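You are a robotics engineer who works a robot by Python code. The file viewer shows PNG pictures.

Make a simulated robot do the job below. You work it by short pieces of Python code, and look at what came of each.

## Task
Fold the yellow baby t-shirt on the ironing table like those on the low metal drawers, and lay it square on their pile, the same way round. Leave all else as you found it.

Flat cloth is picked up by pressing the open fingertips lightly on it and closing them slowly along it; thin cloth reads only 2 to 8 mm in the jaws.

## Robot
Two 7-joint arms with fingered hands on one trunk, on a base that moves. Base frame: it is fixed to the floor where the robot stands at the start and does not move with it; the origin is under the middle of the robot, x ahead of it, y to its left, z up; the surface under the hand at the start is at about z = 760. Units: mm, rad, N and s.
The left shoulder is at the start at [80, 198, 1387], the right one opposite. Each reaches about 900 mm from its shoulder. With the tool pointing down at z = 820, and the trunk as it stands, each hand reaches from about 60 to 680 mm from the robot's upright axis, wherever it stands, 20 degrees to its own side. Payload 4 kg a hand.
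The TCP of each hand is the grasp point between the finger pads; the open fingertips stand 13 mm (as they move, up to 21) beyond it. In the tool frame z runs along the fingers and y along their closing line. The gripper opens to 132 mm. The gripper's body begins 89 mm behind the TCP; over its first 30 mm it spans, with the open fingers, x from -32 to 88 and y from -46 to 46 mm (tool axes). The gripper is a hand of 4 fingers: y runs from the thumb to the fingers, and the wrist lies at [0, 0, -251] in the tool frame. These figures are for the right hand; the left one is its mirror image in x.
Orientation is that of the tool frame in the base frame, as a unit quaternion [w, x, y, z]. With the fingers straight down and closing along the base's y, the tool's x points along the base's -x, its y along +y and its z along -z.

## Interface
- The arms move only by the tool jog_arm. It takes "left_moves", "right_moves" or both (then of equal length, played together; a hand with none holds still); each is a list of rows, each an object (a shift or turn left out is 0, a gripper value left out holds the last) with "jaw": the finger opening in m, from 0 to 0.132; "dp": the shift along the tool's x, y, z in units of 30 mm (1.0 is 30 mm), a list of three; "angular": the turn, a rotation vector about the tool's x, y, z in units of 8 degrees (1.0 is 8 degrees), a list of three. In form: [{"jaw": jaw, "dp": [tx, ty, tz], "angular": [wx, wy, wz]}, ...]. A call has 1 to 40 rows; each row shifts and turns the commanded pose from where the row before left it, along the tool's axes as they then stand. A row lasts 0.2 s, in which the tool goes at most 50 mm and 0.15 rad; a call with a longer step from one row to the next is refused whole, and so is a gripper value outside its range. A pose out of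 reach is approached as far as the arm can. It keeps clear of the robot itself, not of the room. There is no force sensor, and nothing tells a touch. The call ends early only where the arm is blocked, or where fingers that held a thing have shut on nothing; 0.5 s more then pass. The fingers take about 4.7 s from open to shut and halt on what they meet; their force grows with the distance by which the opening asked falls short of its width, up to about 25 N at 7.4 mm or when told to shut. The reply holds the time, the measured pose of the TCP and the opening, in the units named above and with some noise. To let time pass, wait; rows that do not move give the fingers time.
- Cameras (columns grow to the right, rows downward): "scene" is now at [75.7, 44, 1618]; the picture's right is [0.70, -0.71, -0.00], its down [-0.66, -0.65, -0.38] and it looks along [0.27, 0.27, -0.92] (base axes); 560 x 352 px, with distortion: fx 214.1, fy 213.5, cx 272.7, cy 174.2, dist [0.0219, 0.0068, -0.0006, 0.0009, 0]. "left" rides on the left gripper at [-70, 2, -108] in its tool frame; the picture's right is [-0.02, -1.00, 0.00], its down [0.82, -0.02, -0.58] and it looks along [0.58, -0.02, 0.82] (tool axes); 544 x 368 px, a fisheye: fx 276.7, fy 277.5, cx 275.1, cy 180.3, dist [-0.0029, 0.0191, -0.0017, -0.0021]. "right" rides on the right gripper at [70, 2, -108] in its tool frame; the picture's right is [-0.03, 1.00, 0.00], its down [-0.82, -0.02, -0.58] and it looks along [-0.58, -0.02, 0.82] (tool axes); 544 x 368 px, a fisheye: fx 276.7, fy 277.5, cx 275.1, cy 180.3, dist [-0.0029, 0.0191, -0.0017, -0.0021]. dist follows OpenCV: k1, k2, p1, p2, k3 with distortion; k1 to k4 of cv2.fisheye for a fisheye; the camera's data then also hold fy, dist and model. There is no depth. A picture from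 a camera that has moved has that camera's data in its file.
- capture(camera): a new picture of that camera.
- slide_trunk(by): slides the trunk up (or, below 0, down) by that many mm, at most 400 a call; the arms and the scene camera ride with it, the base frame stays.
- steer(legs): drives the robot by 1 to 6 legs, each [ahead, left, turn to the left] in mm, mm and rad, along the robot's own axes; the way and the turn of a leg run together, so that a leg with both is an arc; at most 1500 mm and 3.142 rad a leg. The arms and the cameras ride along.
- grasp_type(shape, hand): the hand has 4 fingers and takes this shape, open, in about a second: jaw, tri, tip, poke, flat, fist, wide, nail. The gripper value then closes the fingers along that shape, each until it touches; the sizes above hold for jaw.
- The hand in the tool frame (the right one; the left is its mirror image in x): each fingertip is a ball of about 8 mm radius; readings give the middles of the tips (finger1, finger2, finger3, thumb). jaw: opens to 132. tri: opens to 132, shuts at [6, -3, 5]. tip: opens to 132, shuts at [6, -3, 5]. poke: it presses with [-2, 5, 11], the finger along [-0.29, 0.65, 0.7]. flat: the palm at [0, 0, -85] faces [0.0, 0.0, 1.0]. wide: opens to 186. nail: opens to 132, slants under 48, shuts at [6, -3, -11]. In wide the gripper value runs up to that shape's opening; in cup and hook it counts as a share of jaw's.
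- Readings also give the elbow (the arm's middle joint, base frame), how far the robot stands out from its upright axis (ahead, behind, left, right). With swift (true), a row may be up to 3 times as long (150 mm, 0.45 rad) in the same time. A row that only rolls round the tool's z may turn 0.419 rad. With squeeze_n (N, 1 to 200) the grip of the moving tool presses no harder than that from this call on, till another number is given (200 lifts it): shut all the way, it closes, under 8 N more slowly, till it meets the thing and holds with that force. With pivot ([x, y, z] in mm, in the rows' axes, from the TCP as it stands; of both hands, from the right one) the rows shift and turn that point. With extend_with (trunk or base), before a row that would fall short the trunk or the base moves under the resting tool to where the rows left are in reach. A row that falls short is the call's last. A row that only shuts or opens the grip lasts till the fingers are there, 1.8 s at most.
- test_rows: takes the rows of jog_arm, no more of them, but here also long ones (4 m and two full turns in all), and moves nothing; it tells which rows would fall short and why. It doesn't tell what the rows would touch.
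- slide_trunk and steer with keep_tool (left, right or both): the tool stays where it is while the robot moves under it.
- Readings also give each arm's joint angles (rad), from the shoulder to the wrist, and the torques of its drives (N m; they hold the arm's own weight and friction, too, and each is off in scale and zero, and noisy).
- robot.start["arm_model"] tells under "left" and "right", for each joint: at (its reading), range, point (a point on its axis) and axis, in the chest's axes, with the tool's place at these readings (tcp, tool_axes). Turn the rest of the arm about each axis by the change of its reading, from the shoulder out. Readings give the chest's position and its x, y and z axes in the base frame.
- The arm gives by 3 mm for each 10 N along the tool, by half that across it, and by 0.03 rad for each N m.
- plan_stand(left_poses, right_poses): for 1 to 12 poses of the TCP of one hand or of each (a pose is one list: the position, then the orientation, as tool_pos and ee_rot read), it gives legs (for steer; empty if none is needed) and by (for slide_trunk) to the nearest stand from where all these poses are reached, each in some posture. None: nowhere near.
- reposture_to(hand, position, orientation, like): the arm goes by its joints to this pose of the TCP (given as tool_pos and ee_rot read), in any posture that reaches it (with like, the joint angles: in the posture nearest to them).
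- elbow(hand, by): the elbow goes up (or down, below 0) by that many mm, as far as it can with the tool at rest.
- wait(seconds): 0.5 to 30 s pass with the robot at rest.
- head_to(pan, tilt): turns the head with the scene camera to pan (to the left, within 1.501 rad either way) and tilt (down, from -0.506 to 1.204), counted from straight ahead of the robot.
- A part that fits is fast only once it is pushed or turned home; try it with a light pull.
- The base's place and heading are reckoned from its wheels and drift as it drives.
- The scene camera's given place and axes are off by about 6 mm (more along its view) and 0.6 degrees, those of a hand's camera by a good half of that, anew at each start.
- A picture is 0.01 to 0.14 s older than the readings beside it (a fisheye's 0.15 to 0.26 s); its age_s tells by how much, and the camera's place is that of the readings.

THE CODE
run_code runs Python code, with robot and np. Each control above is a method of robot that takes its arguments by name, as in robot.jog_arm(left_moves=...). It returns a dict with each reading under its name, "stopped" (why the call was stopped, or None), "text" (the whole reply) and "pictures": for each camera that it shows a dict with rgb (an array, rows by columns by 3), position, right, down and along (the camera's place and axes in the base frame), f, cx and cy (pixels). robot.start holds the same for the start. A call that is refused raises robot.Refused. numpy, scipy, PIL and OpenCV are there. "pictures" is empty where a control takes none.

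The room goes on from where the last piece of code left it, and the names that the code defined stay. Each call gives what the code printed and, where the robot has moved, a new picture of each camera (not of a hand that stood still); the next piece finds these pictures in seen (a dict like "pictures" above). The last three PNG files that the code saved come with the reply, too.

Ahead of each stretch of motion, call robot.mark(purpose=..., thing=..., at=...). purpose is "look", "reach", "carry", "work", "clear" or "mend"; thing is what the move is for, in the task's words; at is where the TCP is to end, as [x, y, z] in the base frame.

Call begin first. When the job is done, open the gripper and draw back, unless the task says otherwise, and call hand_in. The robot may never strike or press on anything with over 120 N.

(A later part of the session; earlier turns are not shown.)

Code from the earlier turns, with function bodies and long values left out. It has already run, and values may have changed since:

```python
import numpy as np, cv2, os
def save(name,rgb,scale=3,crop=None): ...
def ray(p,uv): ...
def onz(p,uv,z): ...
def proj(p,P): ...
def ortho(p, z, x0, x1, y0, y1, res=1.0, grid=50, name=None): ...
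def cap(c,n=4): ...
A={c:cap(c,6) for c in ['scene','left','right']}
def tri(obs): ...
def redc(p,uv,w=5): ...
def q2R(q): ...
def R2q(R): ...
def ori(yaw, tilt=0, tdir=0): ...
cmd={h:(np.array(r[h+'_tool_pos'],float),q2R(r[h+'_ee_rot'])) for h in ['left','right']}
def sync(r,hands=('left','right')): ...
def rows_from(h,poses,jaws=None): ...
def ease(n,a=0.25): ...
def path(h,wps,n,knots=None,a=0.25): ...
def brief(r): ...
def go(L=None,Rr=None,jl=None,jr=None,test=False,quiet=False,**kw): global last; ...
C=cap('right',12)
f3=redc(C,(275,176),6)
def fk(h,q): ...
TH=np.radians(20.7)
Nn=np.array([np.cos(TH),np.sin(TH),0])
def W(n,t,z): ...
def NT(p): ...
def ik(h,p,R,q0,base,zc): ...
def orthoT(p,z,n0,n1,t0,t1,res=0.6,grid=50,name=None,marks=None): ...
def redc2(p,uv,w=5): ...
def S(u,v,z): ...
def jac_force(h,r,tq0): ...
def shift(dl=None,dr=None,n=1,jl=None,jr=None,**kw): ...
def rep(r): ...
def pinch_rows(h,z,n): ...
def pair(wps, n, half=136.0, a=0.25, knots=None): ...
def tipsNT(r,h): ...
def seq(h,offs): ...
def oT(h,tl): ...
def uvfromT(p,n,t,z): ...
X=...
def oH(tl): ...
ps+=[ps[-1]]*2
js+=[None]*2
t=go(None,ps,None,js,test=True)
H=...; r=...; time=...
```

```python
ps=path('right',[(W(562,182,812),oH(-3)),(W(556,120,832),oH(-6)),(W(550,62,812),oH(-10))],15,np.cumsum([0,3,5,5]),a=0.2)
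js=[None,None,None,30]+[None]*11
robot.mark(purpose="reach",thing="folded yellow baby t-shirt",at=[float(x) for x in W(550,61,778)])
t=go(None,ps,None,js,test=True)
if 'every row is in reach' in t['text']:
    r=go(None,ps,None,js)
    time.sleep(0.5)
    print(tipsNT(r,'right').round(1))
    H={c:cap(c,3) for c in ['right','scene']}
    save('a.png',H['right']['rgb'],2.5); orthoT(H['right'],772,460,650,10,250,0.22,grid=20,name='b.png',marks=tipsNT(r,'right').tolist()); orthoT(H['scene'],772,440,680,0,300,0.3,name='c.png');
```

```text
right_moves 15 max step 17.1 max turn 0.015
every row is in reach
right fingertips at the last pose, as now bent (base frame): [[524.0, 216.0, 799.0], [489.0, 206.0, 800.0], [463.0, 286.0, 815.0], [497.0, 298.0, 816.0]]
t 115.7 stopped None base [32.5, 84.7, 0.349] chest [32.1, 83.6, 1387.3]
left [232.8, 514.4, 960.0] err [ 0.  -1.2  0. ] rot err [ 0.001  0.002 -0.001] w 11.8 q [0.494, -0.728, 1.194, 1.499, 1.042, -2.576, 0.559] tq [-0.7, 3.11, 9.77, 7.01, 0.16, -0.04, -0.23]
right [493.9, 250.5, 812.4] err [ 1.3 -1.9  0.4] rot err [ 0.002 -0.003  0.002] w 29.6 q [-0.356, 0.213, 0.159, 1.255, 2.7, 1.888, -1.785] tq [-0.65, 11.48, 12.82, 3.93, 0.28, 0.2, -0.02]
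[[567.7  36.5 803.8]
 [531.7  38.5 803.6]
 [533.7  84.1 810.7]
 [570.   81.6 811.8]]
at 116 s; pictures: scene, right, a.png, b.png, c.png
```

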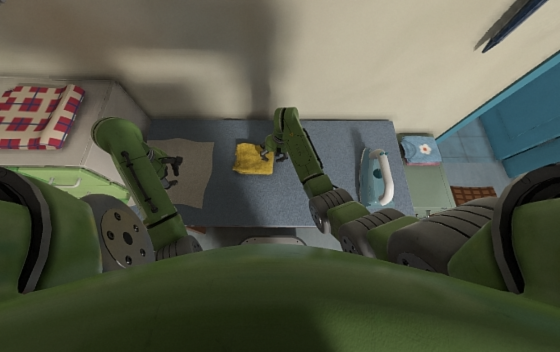

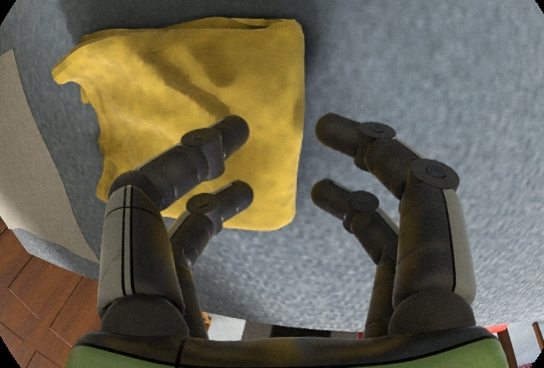

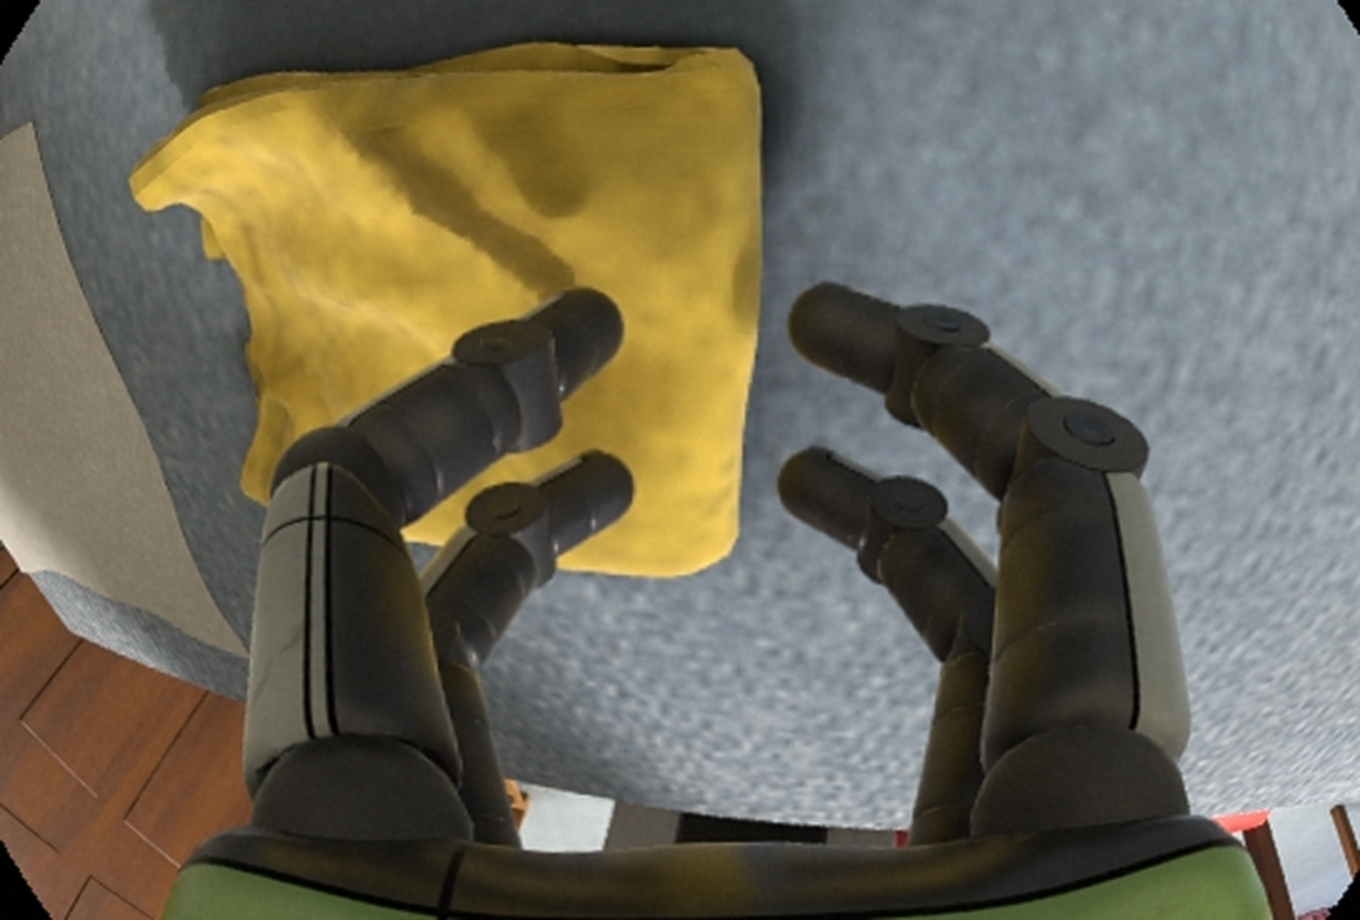

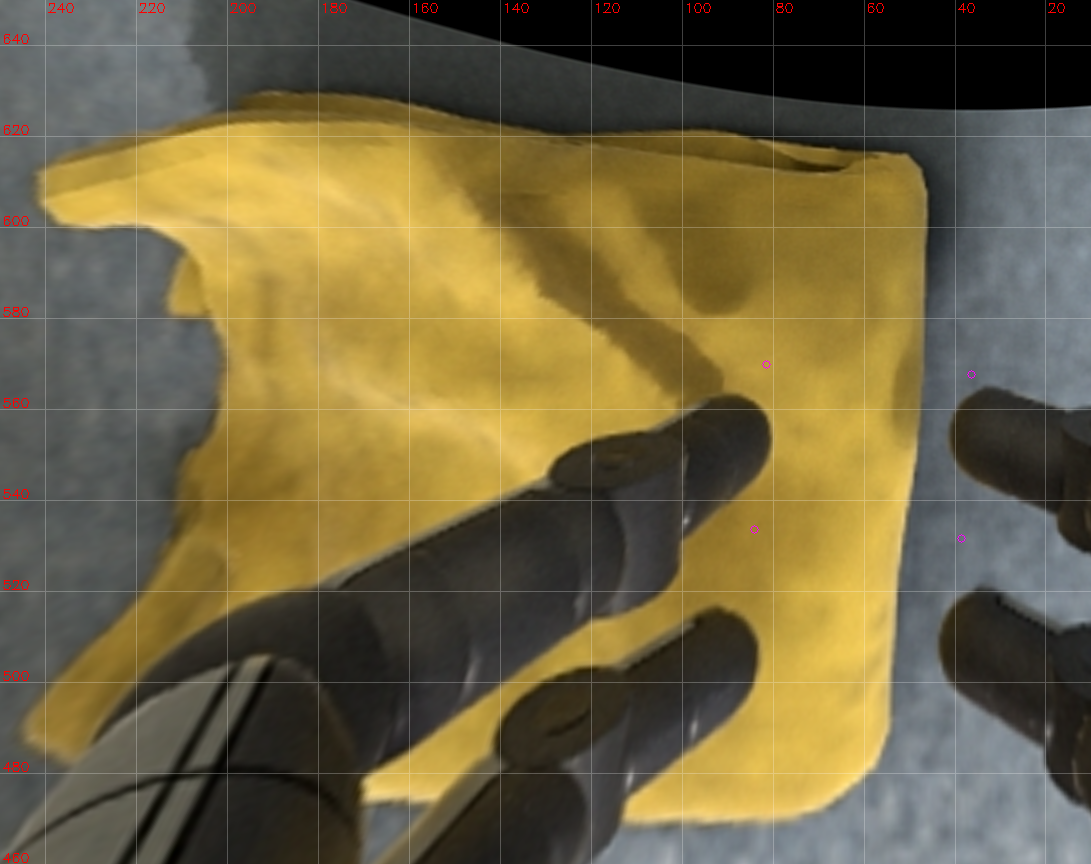

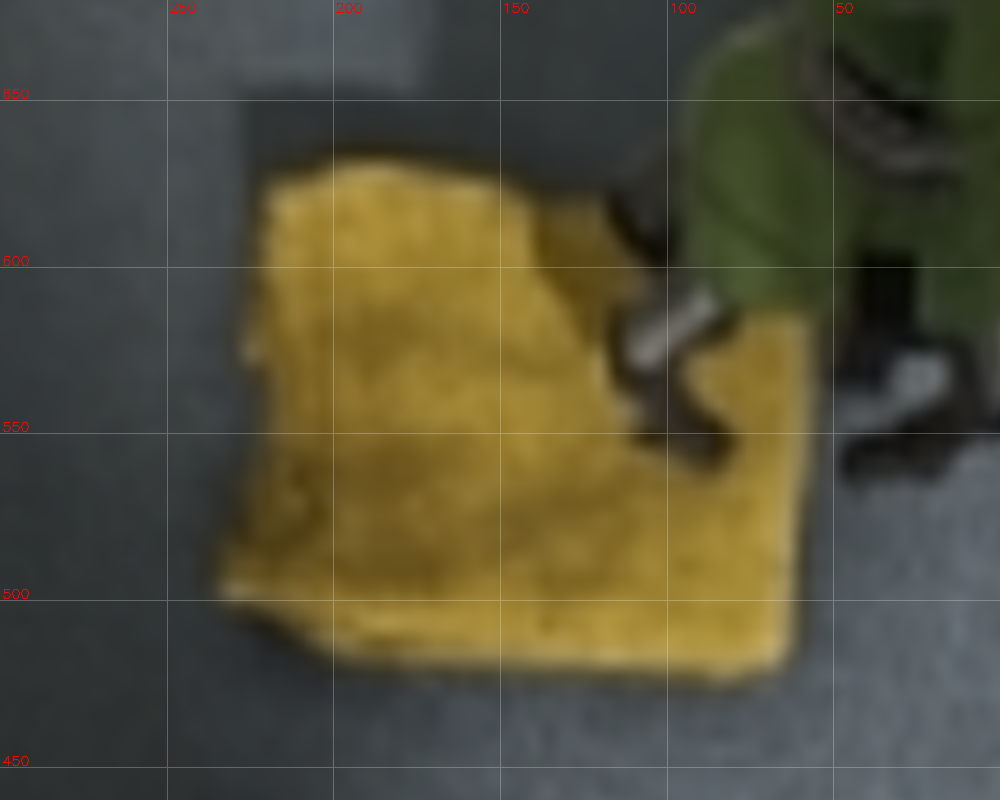

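```python
YH=197.5
def oH(tl): return ori(YH,tl,YH-90)
def pk(w,tl,zb=767.0,ti=87.5,nn=548):
    a=np.radians(abs(tl)); h=w/2+8
    return (W(nn,ti-h*np.cos(a)-5*np.sin(a),zb+8+5*np.cos(a)-h*np.sin(a)),oH(tl))
ps=path('right',[pk(30,-10)],5,a=0.3); js=[None]*5
ps+=[pk(30,-10)]; js+=[None]
for w,tl,j in [(27,-10,26),(24,-9,22),(20,-7,18),(16,-4,14),(12,-1,0),(12,0,0),(12,0,0)]:
    ps.append(pk(w,tl)); js.append(j)
t=go(None,ps,None,js,test=True)
if 'every row is in reach' in t['text']:
    r=go(None,ps,None,js); time.sleep(0.5); rep(r)
    H={c:cap(c,3) for c in ['right','scene']}
    save('a.png',H['right']['rgb'],3.5,(60,0,440,320)); orthoT(H['scene'],772,440,680,0,300,0.3,name='c.png');
```

```text
right_moves 13 max step 9.4 max turn 0.052
every row is in reach
right fingertips at the last pose, as now bent (base frame): [[512.0, 244.0, 775.0], [478.0, 234.0, 775.0], [464.0, 277.0, 775.0], [498.0, 287.0, 775.0]]
t 118.7 stopped None base [32.5, 84.7, 0.349] chest [31.9, 83.5, 1387.3]
left [232.6, 514.4, 960.0] err [-0.2 -1.2  0. ] rot err [ 0.001  0.002 -0.001] w 11.8 q [0.492, -0.728, 1.194, 1.499, 1.042, -2.576, 0.559] tq [-0.66, 3.39, 9.8, 6.79, 0.15, -0.04, -0.22]
right [487.9, 260.5, 781.4] err [ 1.3 -2.   1.4] rot err [ 0.005 -0.007  0.006] w 12.9 q [-0.469, 0.325, 0.094, 1.086, 2.576, 1.805, -1.627] tq [-0.8, 11.62, 11.58, 3.18, 0.13, 0.24, -0.04]
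left cmd z 960.0 z 960.0 w 11.8 F 2.5 [[-17.9, 14.2, 5.4], [18.1, 13.2, 4.9], [18.0, -13.5, 5.2], [-17.8, -14.3, 5.0]]
right cmd z 780.0 z 781.4 w 12.9 F -0.3 [[18.5, 8.1, 2.2], [-18.0, 7.6, 1.9], [-18.6, -7.9, 3.0], [18.0, -9.1, 2.9]]
at 119 s; pictures: scene, right, a.png, c.png
```

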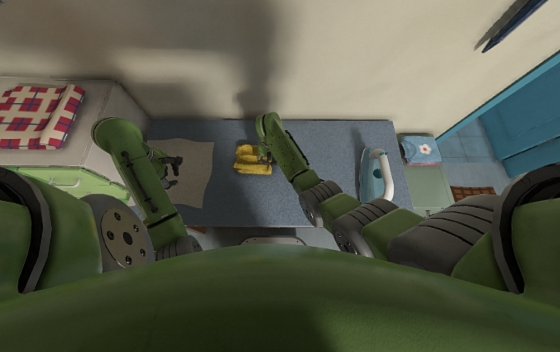

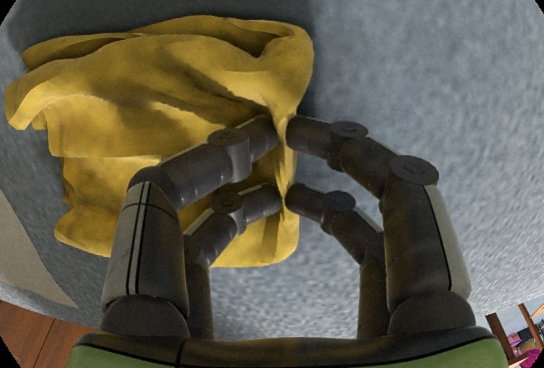

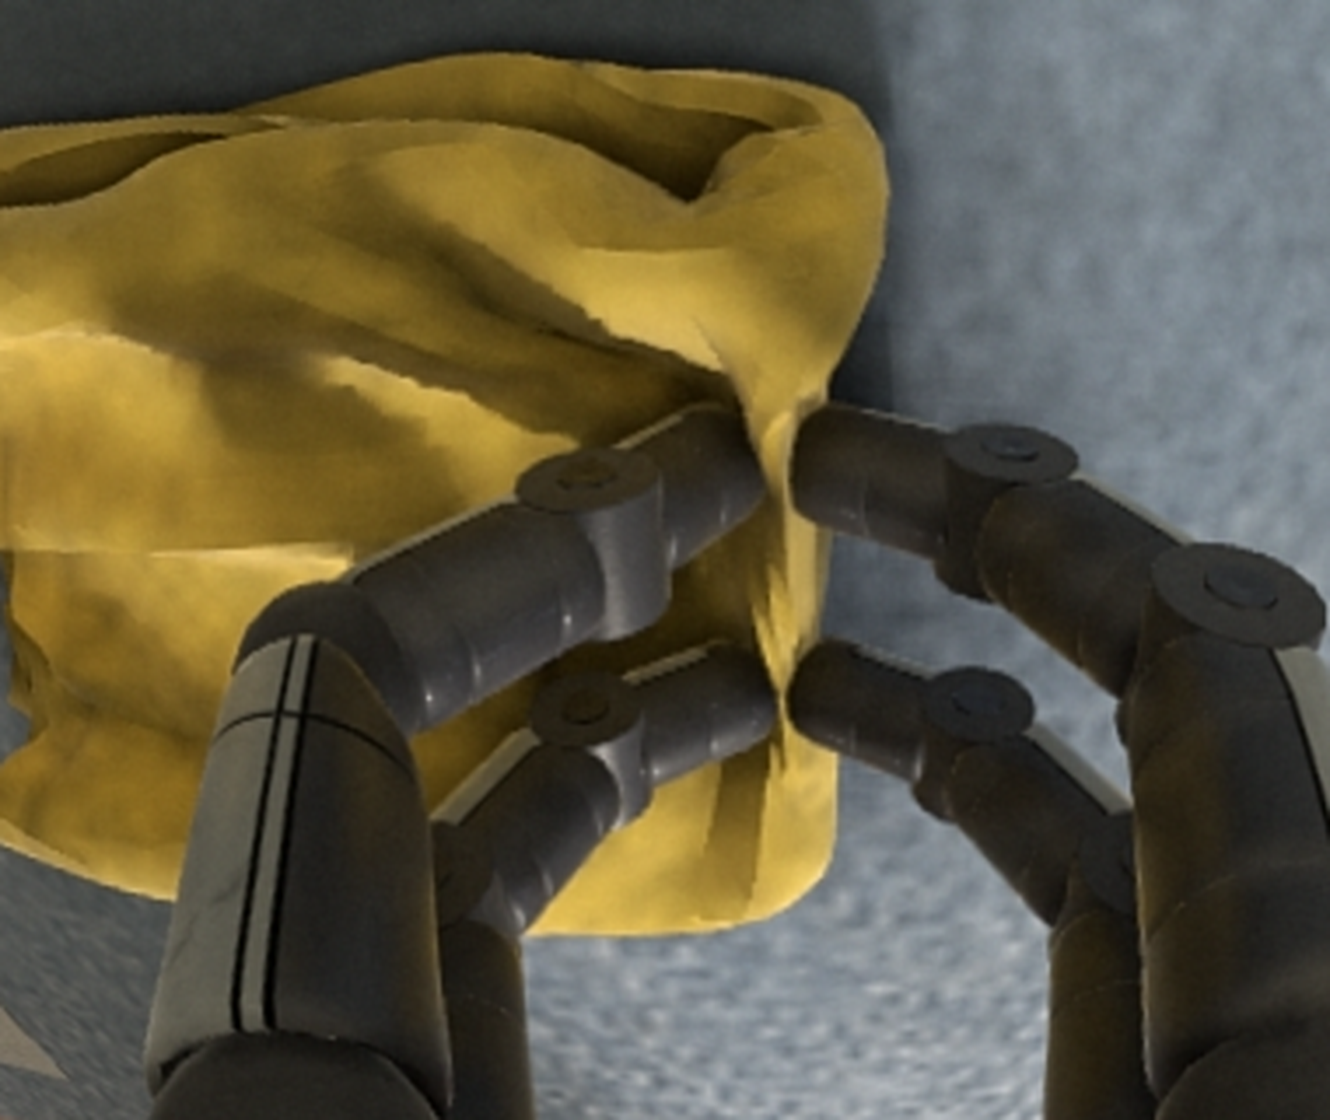

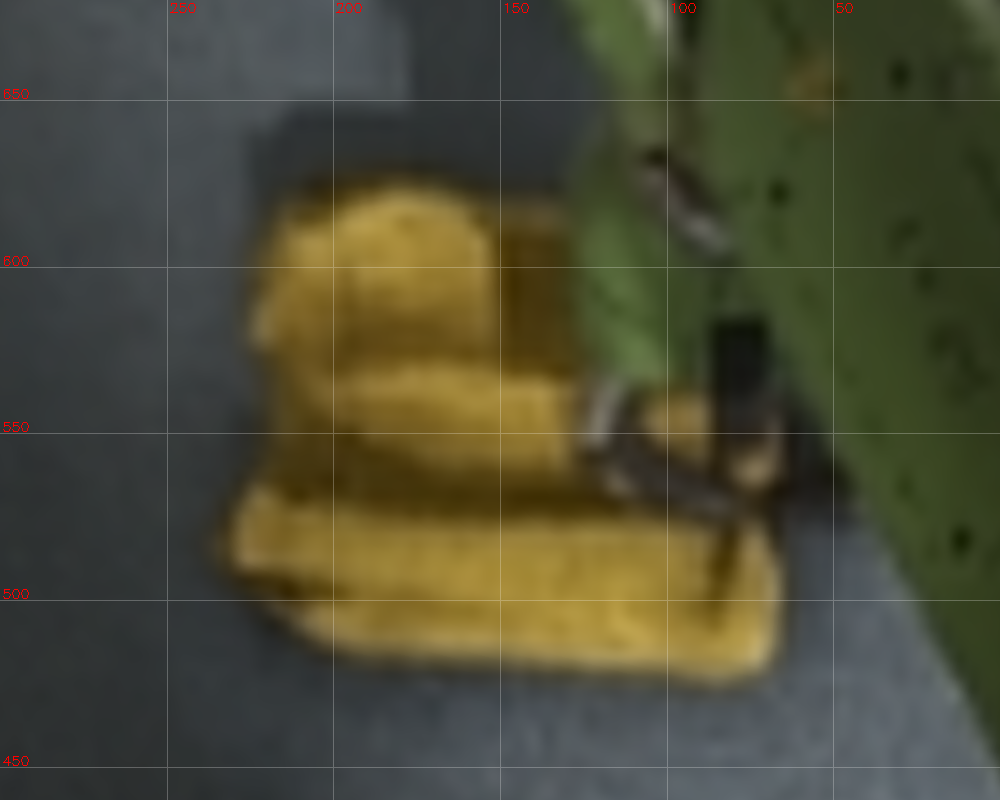

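```python
ps=path('right',[(W(548,76,815),oH(0)),(W(546,105,880),oH(0))],10,a=0.3)
robot.mark(purpose="carry",thing="folded yellow baby t-shirt",at=[float(x) for x in W(665,-745,690)])
r=go(None,ps); time.sleep(0.5)
H={c:cap(c,3) for c in ['right','scene']}
save('a.png',H['right']['rgb'],3.5,(60,0,440,320)); save('c.png',H['scene']['rgb'],10,(215,105,315,195))
```

```text
t 121.0 stopped None base [32.5, 84.7, 0.349] chest [32.1, 84.0, 1387.3]
left [232.7, 514.7, 959.9] err [-0.1 -0.9 -0.1] rot err [ 0.001  0.002 -0.001] w 11.8 q [0.494, -0.728, 1.194, 1.499, 1.042, -2.576, 0.559] tq [-0.53, 3.05, 9.75, 7.08, 0.17, -0.03, -0.25]
right [475.1, 289.1, 880.3] err [ 1.5 -2.1  0.3] rot err [ 0.005 -0.007  0.008] w 11.8 q [-0.531, 0.264, 0.298, 1.225, 2.349, 2.222, -1.792] tq [-0.85, 13.1, 13.6, 3.94, 0.0, 0.24, -0.03]
at 121 s; pictures: scene, right, a.png, c.png
```

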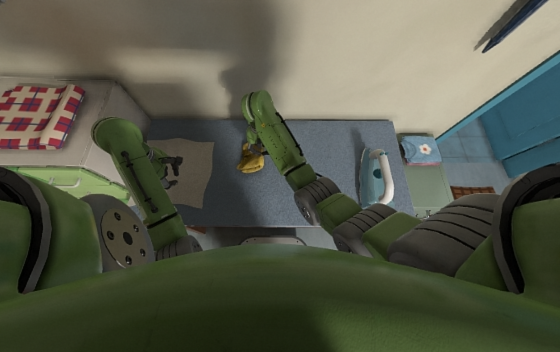

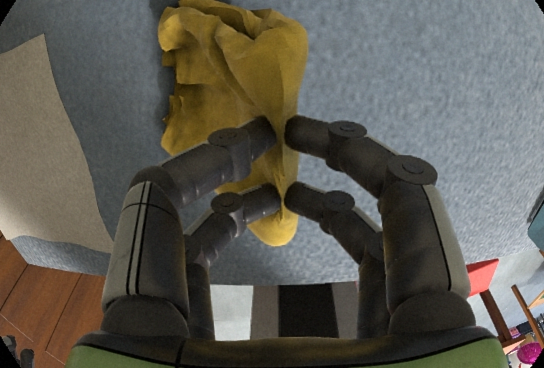

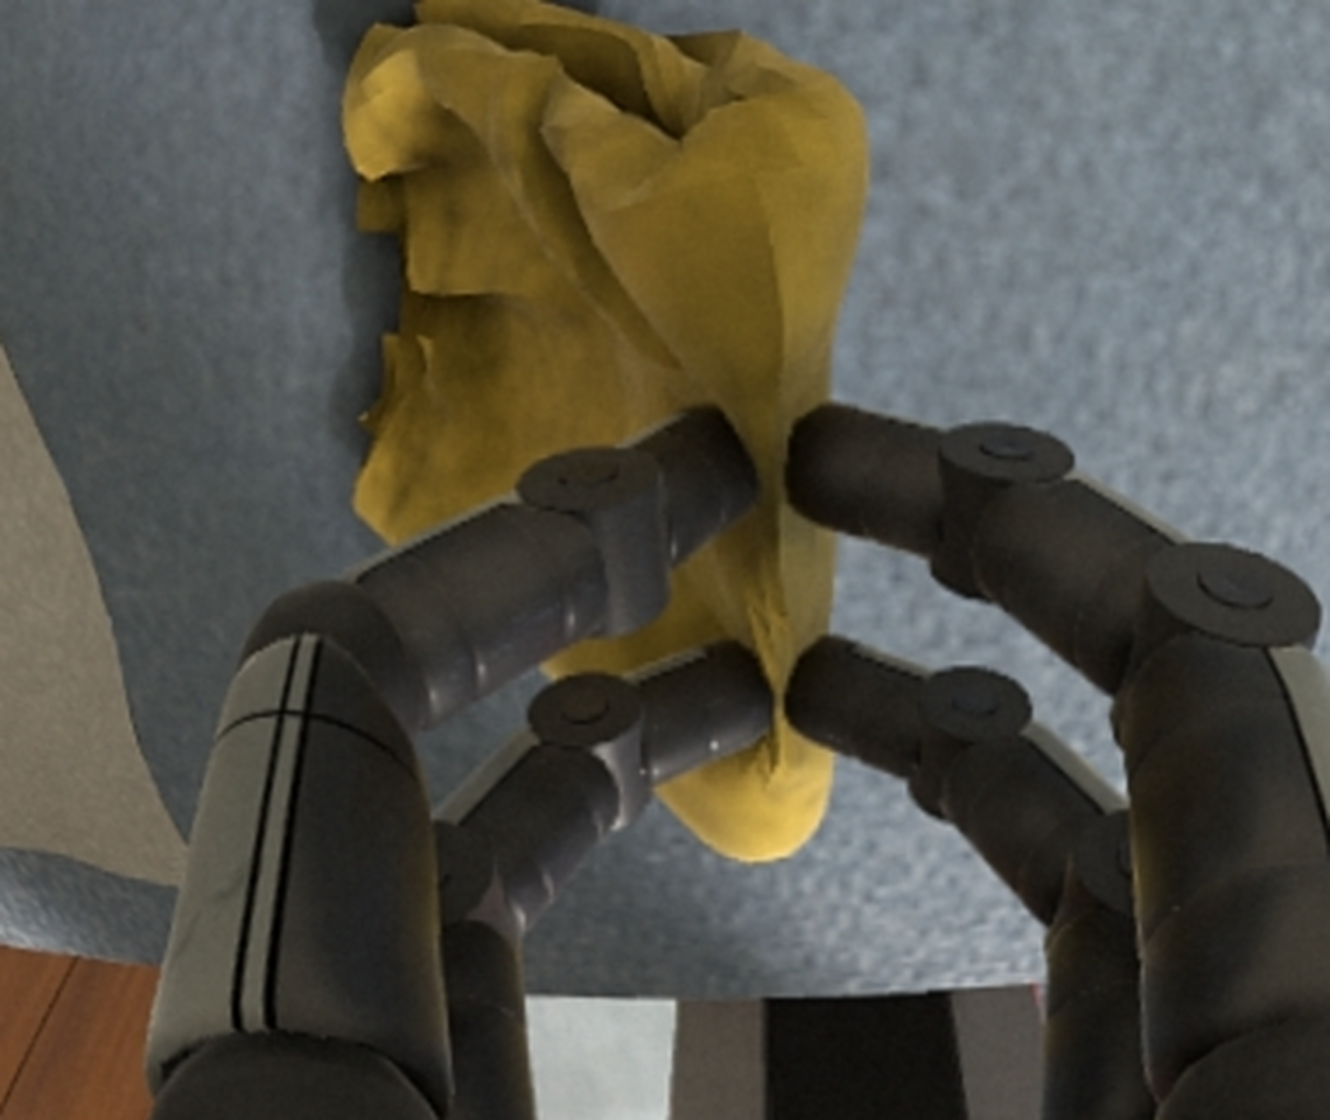

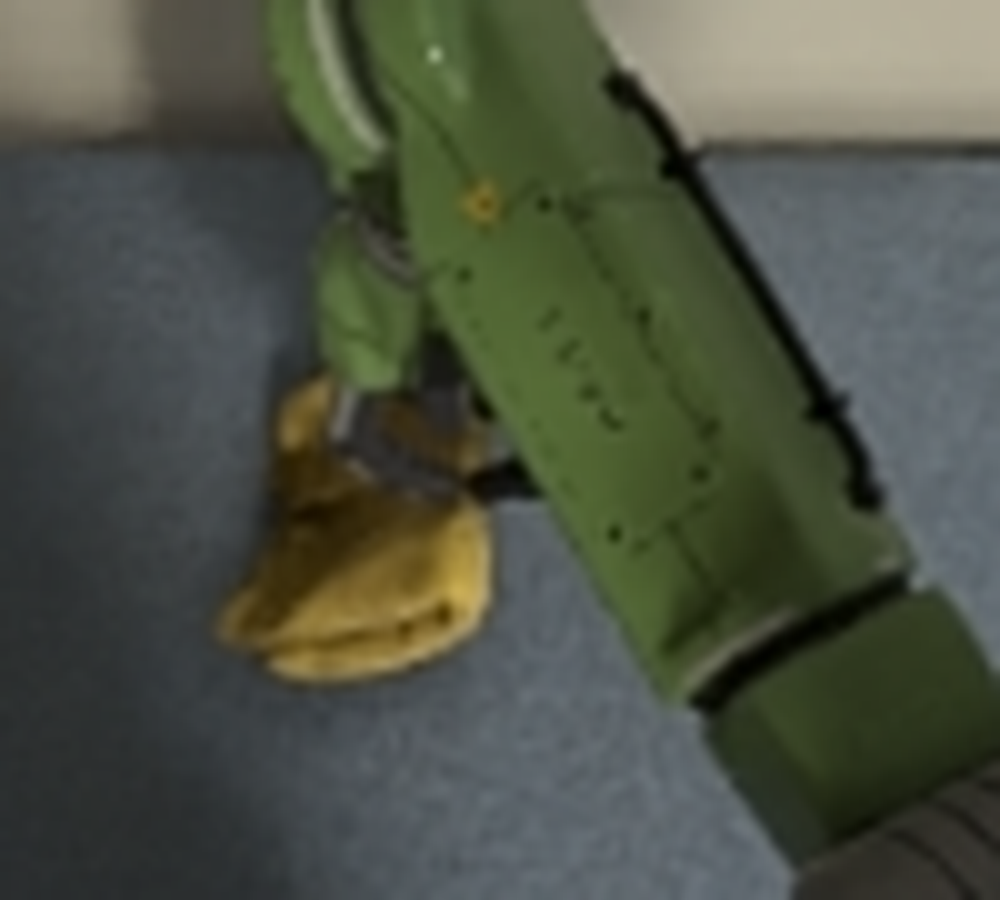

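```python
def oC(yaw,tl): return ori(yaw,tl,20.7)
for tl in [0,-6,-12]:
    ps=path('right',[(W(544,122,960),oC(197.5,0)),(W(535,40,1050),oC(197.5,tl*0.6)),(W(530,-140,1108),oC(190,tl))],20,a=0.25)
    L=path('left',[(W(385,330,1050),ori(20.7-90,-22,20.7))],20)
    t=go(L,ps,test=True)
    if 'every row is in reach' in t['text']: break
print(tl)
if 'every row is in reach' in t['text']:
    r=go(L,ps); time.sleep(1.0)
    H={c:cap(c,3) for c in ['right','scene']}
    save('a.png',H['right']['rgb'],2.5); orthoT(H['right'],0,-900,400,-1200,400,1.5,grid=100,name='b.png'); save('c.png',H['scene']['rgb'],6,(250,60,450,240))
```

```text
left_moves 20 max step 7.4 max turn 0.025
right_moves 20 max step 28.8 max turn 0.017
right hand would fall short: row 14, 15, 16, 17, 19 (row 14: joint 3, 6 at its end (1 is at the shoulder); short by 5.0 mm and 0.0 rad; no clear posture reaches the last pose from here; it does with the base -71.0 mm ahead and 71.0 to the left; it does with the tool turned by [0.209, -0.157, 0.0] rad about the base axes; with extend_with the robot looks for a place from which the rows are in reach)
left fingertips at the last pose, as now bent (base frame): [[263.0, 432.0, 1050.0], [251.0, 466.0, 1050.0], [226.0, 457.0, 1040.0], [239.0, 423.0, 1040.0]]
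right fingertips at the last pose, as now bent (base frame): [[564.0, 49.0, 1106.0], [529.0, 43.0, 1106.0], [526.0, 59.0, 1106.0], [561.0, 66.0, 1105.0]]
left_moves 20 max step 7.4 max turn 0.025
right_moves 20 max step 28.8 max turn 0.018
right hand would fall short: row 17 (row 17: joint 3, 6 at its end (1 is at the shoulder); short by 21.0 mm and 0.017 rad; no clear posture reaches the last pose from here; it does with the base 0.0 mm ahead and 100.0 to the left; it does with the tool turned by [0.262, 0.052, 0.035] rad about the base axes; with extend_with the robot looks for a place from which the rows are in reach)
left fingertips at the last pose, as now bent (base frame): [[263.0, 432.0, 1050.0], [251.0, 466.0, 1050.0], [226.0, 457.0, 1040.0], [239.0, 423.0, 1040.0]]
right fingertips at the last pose, as now bent (base frame): [[565.0, 49.0, 1108.0], [529.0, 43.0, 1104.0], [527.0, 59.0, 1104.0], [562.0, 66.0, 1107.0]]
left_moves 20 max step 7.4 max turn 0.025
right_moves 20 max step 28.8 max turn 0.026
every row is in reach
left fingertips at the last pose, as now bent (base frame): [[263.0, 432.0, 1050.0], [251.0, 466.0, 1050.0], [226.0, 457.0, 1040.0], [239.0, 423.0, 1040.0]]
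right fingertips at the last pose, as now bent (base frame): [[564.0, 49.0, 1109.0], [530.0, 43.0, 1102.0], [527.0, 59.0, 1102.0], [562.0, 66.0, 1109.0]]
-12
t 126.5 stopped None base [32.5, 84.7, 0.349] chest [31.5, 82.4, 1387.6]
left [242.7, 443.3, 1049.3] err [-0.8 -1.5 -0.7] rot err [0.001 0.008 0.001] w 11.8 q [0.422, -0.726, 0.714, 2.367, 1.272, -2.66, 0.796] tq [-0.16, 0.09, 6.06, 6.06, 0.38, 0.28, -0.26]
right [545.4, 53.9, 1108.2] err [ 0.1 -2.5  0.2] rot err [-0.001 -0.007  0.006] w 11.5 q [0.016, -0.545, 1.607, 1.175, 1.974, 2.724, -2.587] tq [-0.9, 6.86, 15.12, 2.98, -0.06, 0.18, 0.08]
at 128 s; pictures: scene, right, left, a.png, b.png, c.png
```

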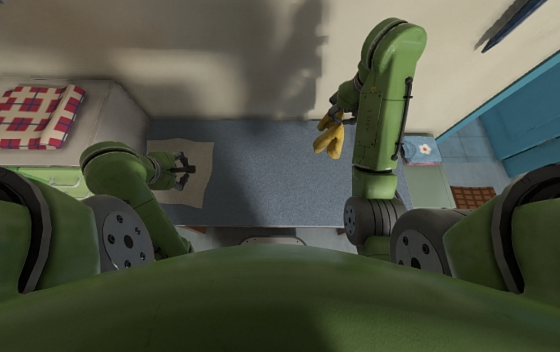

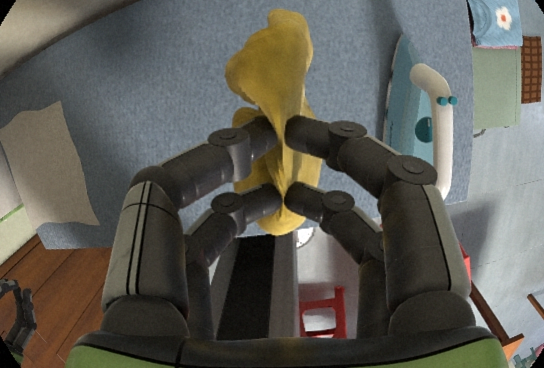

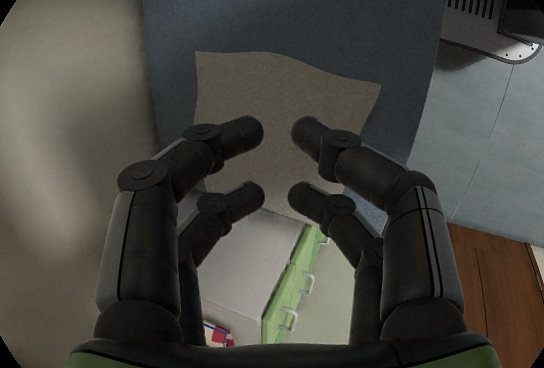

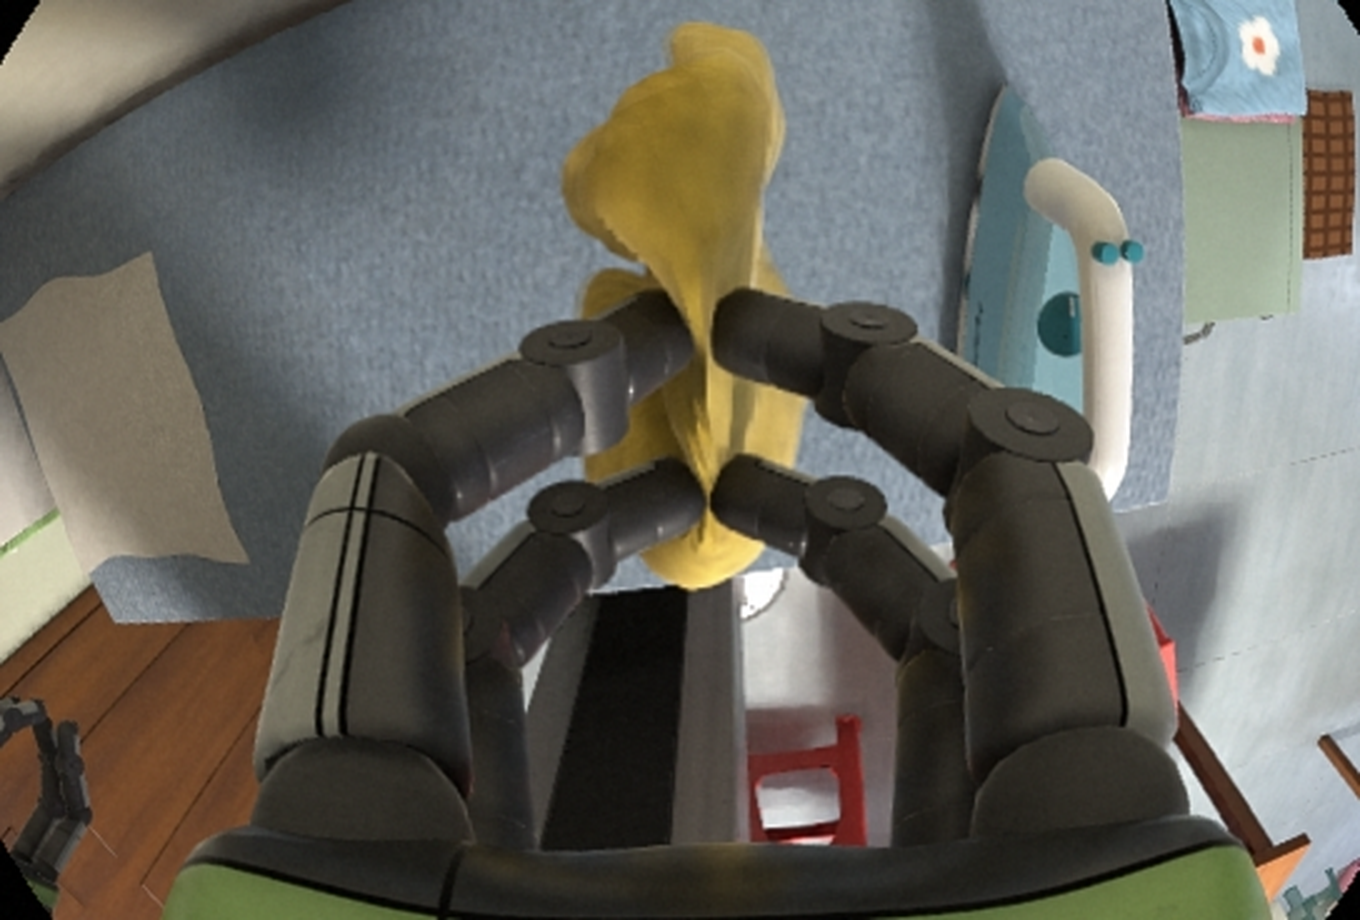

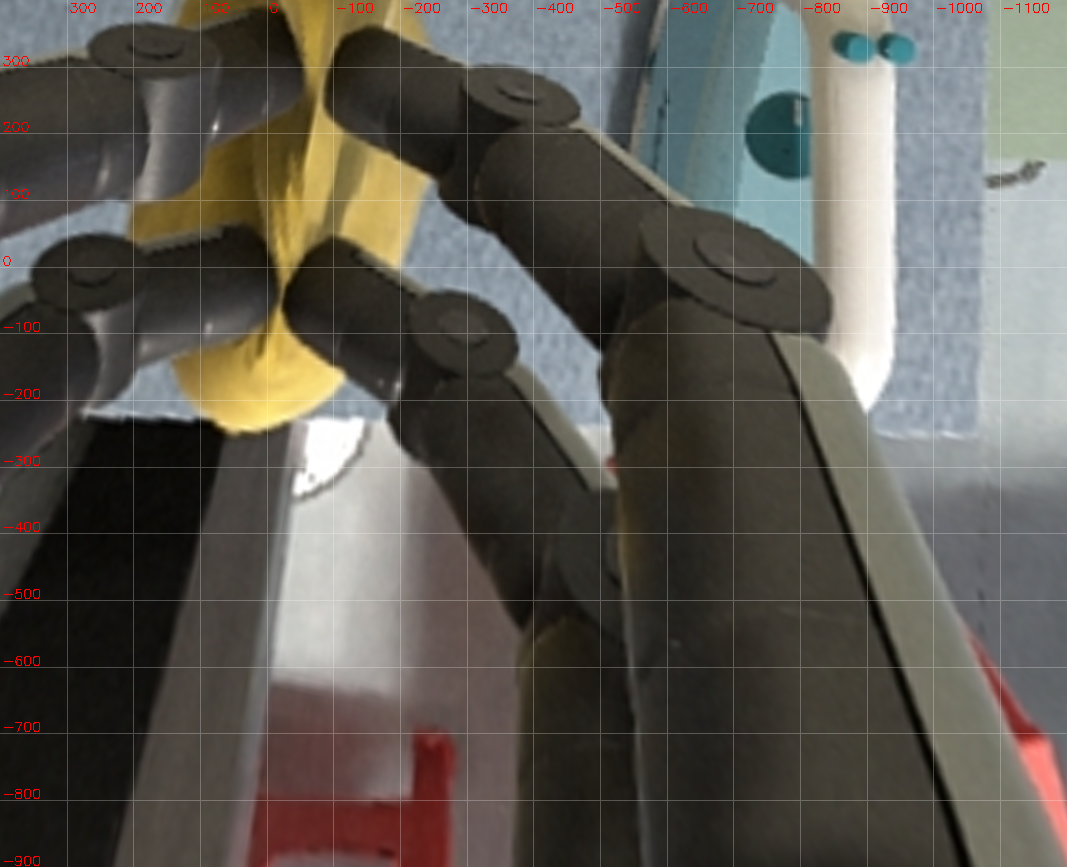

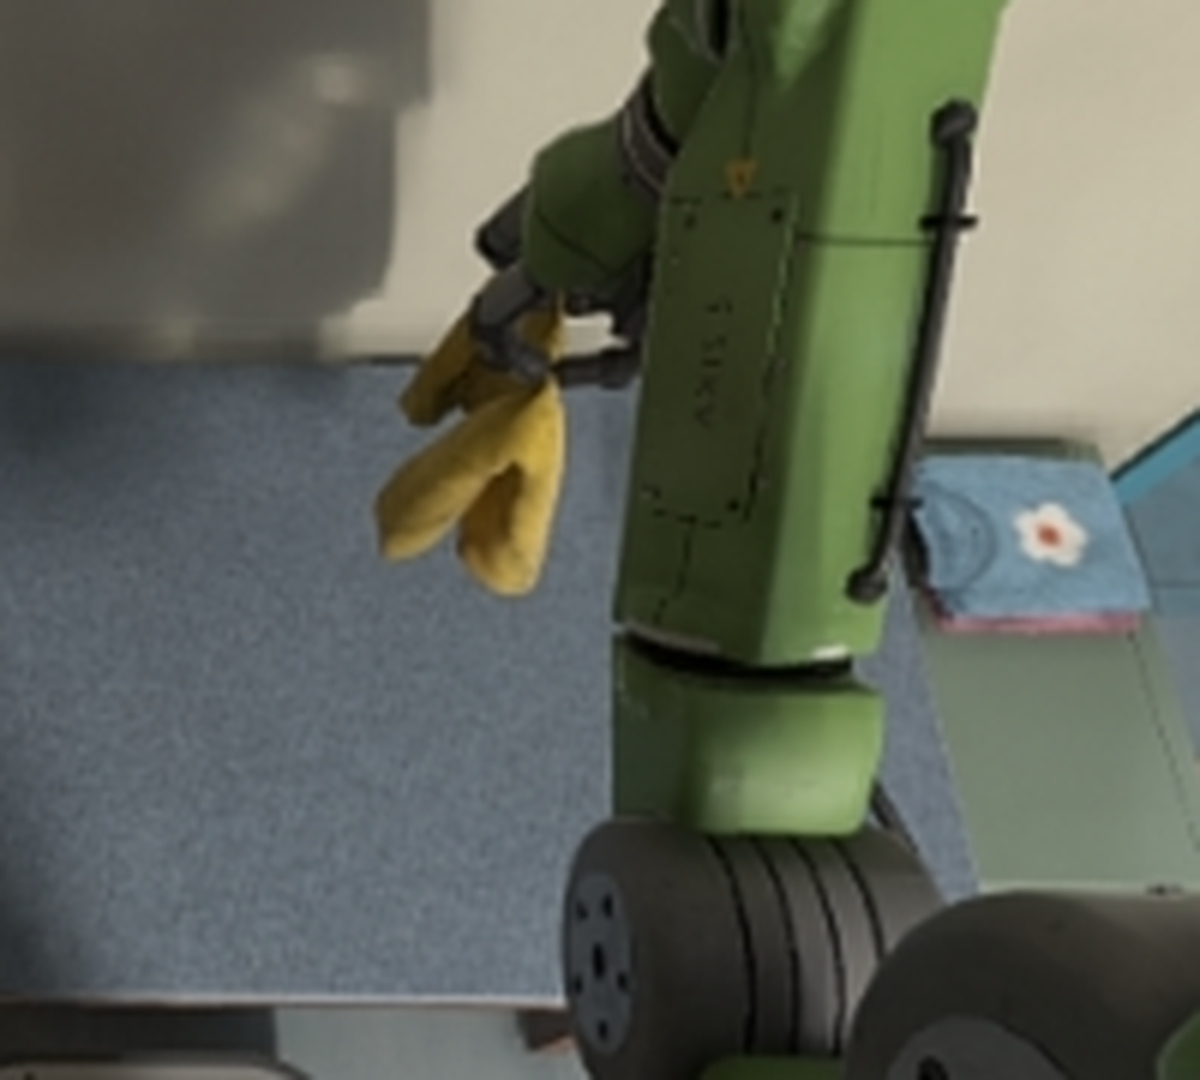

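```python
p=H['scene']
for uv in [(335,159.2),(315,153),(319,131)]:
    d=ray(p,[uv])[0]
    print(uv,[(nn,NT(X:=p['position']+d*(nn-p['position']@Nn)/(d@Nn)).round()[1],X[2].round()) for nn in (460,490,520,590)])
print('knobs',tri([(H['right'],(442,100.8)),(A['right'],(70,209))]),tri([(H['right'],(452.8,100)),(A['right'],(59,216))]))
fp=redc2(H['right'],(504,18),5); fs=redc(H['scene'],(424.7,149.3),3)
X,e=tri([(H['right'],fp),(C,f3)]); print('pile flower',NT(X),X[2],e)
X,e=tri([(H['right'],fp),(C,f3),(H['scene'],fs)]); print('pile flower',NT(X),X[2],e)
print('table right edge',NT(onz(H['right'],[(468,10),(474,80),(467,200)],760)).round())
q0=np.array(r['right_joint angles'])
for tb in [-400,-480]:
  base=(*W(62,tb,0)[:2],TH)
  for zc in [1230,1170]:
    for tl in [15,25,35,45]:
        out=[]
        q=q0.copy(); q[6]=0.5
        for (tt,z) in [(-590,850),(-680,750),(-765,690)]:
            q,e=ik('right',W(665,tt,z),ori(21,tl,-69),q,base,zc); q,e=ik('right',W(665,tt,z),ori(21,tl,-69),q,base,zc); out.append((round(e),q[4].round(2),q[5].round(2)))
        print(tb,zc,tl,[(a,float(b),float(c)) for a,b,c in out])
```

```text
(335, 159.2) [(460, np.float64(-153.0), np.float64(949.0)), (490, np.float64(-174.0), np.float64(885.0)), (520, np.float64(-195.0), np.float64(821.0)), (590, np.float64(-244.0), np.float64(671.0))]
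(315, 153) [(460, np.float64(-76.0), np.float64(998.0)), (490, np.float64(-89.0), np.float64(939.0)), (520, np.float64(-102.0), np.float64(879.0)), (590, np.float64(-134.0), np.float64(741.0))]
(319, 131) [(460, np.float64(-62.0), np.float64(1127.0)), (490, np.float64(-75.0), np.float64(1080.0)), (520, np.float64(-87.0), np.float64(1033.0)), (590, np.float64(-115.0), np.float64(924.0))]
knobs (array([ 603.8374384 , -145.27151162,  894.93084492]), [6.7, 6.7]) (array([ 608.90835568, -159.34250504,  900.75826272]), [5.5, 5.5])
pile flower [ 650.10122445 -691.7583695 ] 672.0705207307212 [0.6, 0.6]
pile flower [ 647.71023029 -691.00372393] 669.8407917161664 [3.8, 2.8, 6.5]
table right edge [[ 650. -516.]
 [ 515. -513.]
 [ 258. -506.]]
-400 1230 15 [(0, 2.5, 2.41), (0, 2.7, 2.06), (0, 2.86, 1.7)]
-400 1230 25 [(0, 2.68, 2.4), (0, 2.86, 2.05), (23, 2.86, 1.87)]
-400 1230 35 [(0, 2.86, 2.38), (14, 2.86, 2.23), (48, 2.86, 2.0)]
-400 1230 45 [(6, 2.86, 2.61), (38, 2.86, 2.34), (72, 2.86, 2.12)]
-400 1170 15 [(0, 2.32, 2.65), (0, 2.56, 2.3), (0, 2.72, 2.0)]
-400 1170 25 [(0, 2.52, 2.64), (0, 2.72, 2.3), (0, 2.86, 2.0)]
-400 1170 35 [(0, 2.72, 2.61), (0, 2.86, 2.32), (23, 2.86, 2.14)]
-400 1170 45 [(0, 2.86, 2.65), (13, 2.86, 2.48), (47, 2.86, 2.26)]
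-480 1230 15 [(0, 2.53, 2.36), (0, 2.71, 2.06), (0, 2.83, 1.8)]
-480 1230 25 [(0, 2.74, 2.32), (0, 2.86, 2.08), (14, 2.86, 1.95)]
-480 1230 35 [(0, 2.86, 2.42), (16, 2.86, 2.26), (39, 2.86, 2.07)]
-480 1230 45 [(20, 2.86, 2.57), (41, 2.86, 2.37), (64, 2.86, 2.18)]
-480 1170 15 [(0, 2.36, 2.6), (0, 2.57, 2.3), (0, 2.69, 2.07)]
-480 1170 25 [(0, 2.59, 2.55), (0, 2.75, 2.28), (0, 2.85, 2.06)]
-480 1170 35 [(0, 2.83, 2.48), (0, 2.86, 2.37), (14, 2.86, 2.23)]
-480 1170 45 [(3, 2.86, 2.69), (18, 2.86, 2.52), (38, 2.86, 2.34)]
at 128 s; pictures: none, as the robot has not moved
```

```python
robot.mark(purpose="carry",thing="folded yellow baby t-shirt",at=[float(x) for x in W(655,-755,700)])
r=robot.steer(legs=[[8,-498,0]]); sync(r); brief(r); print(r['text'][:200] if r['stopped'] else '', r['stands out'])
time.sleep(1.0)
H={c:cap(c,3) for c in ['right','scene']}
print(NT(np.array(r['robot x, y, heading'][:2])),NT(cmd['right'][0]),NT(cmd['left'][0]))
save('a.png',H['right']['rgb'],2.5); save('c.png',H['scene']['rgb'],6,(220,60,420,240))
```

```text
t 135.2 stopped stopped in leg 1: the robot was blocked (the scanner: something stands in the base's way); the commanded pose is now the measured one base [111.5, -128.8, 0.354] chest [113.1, -126.4, 1385.1]
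left [322.3, 236.0, 1049.4] err [0. 0. 0.] rot err [0. 0. 0.] w 11.8 q [0.428, -0.691, 0.672, 2.398, 1.323, -2.707, 0.84] tq [-0.62, -0.19, 6.17, 6.12, 0.28, 0.2, -0.22]
right [627.0, -151.8, 1107.7] err [0. 0. 0.] rot err [0. 0. 0.] w 11.5 q [0.017, -0.546, 1.618, 1.166, 1.972, 2.731, -2.592] tq [-0.64, 6.74, 15.26, 3.4, 0.1, 0.14, 0.05]
clock: 135.2
left_tool_pos: [322.3, 236.0, 1049.4]
left_ee_rot: [0.108, 0.555, 0.809, 0.159]
left_width: 11.8
left_shape: jaw
left_fingertips: [[-17.9, 14.2, 5.4], [18.1, 13.2, 4.9], [18.0, -13.5, 5.2 [540.0, 280.0, 320.0, 280.0]
[  58.77444956 -159.89763625] [ 532.86592604 -363.62913093] [384.91367427 106.83984913]
at 135 s; pictures: scene, right, left, a.png, c.png
```

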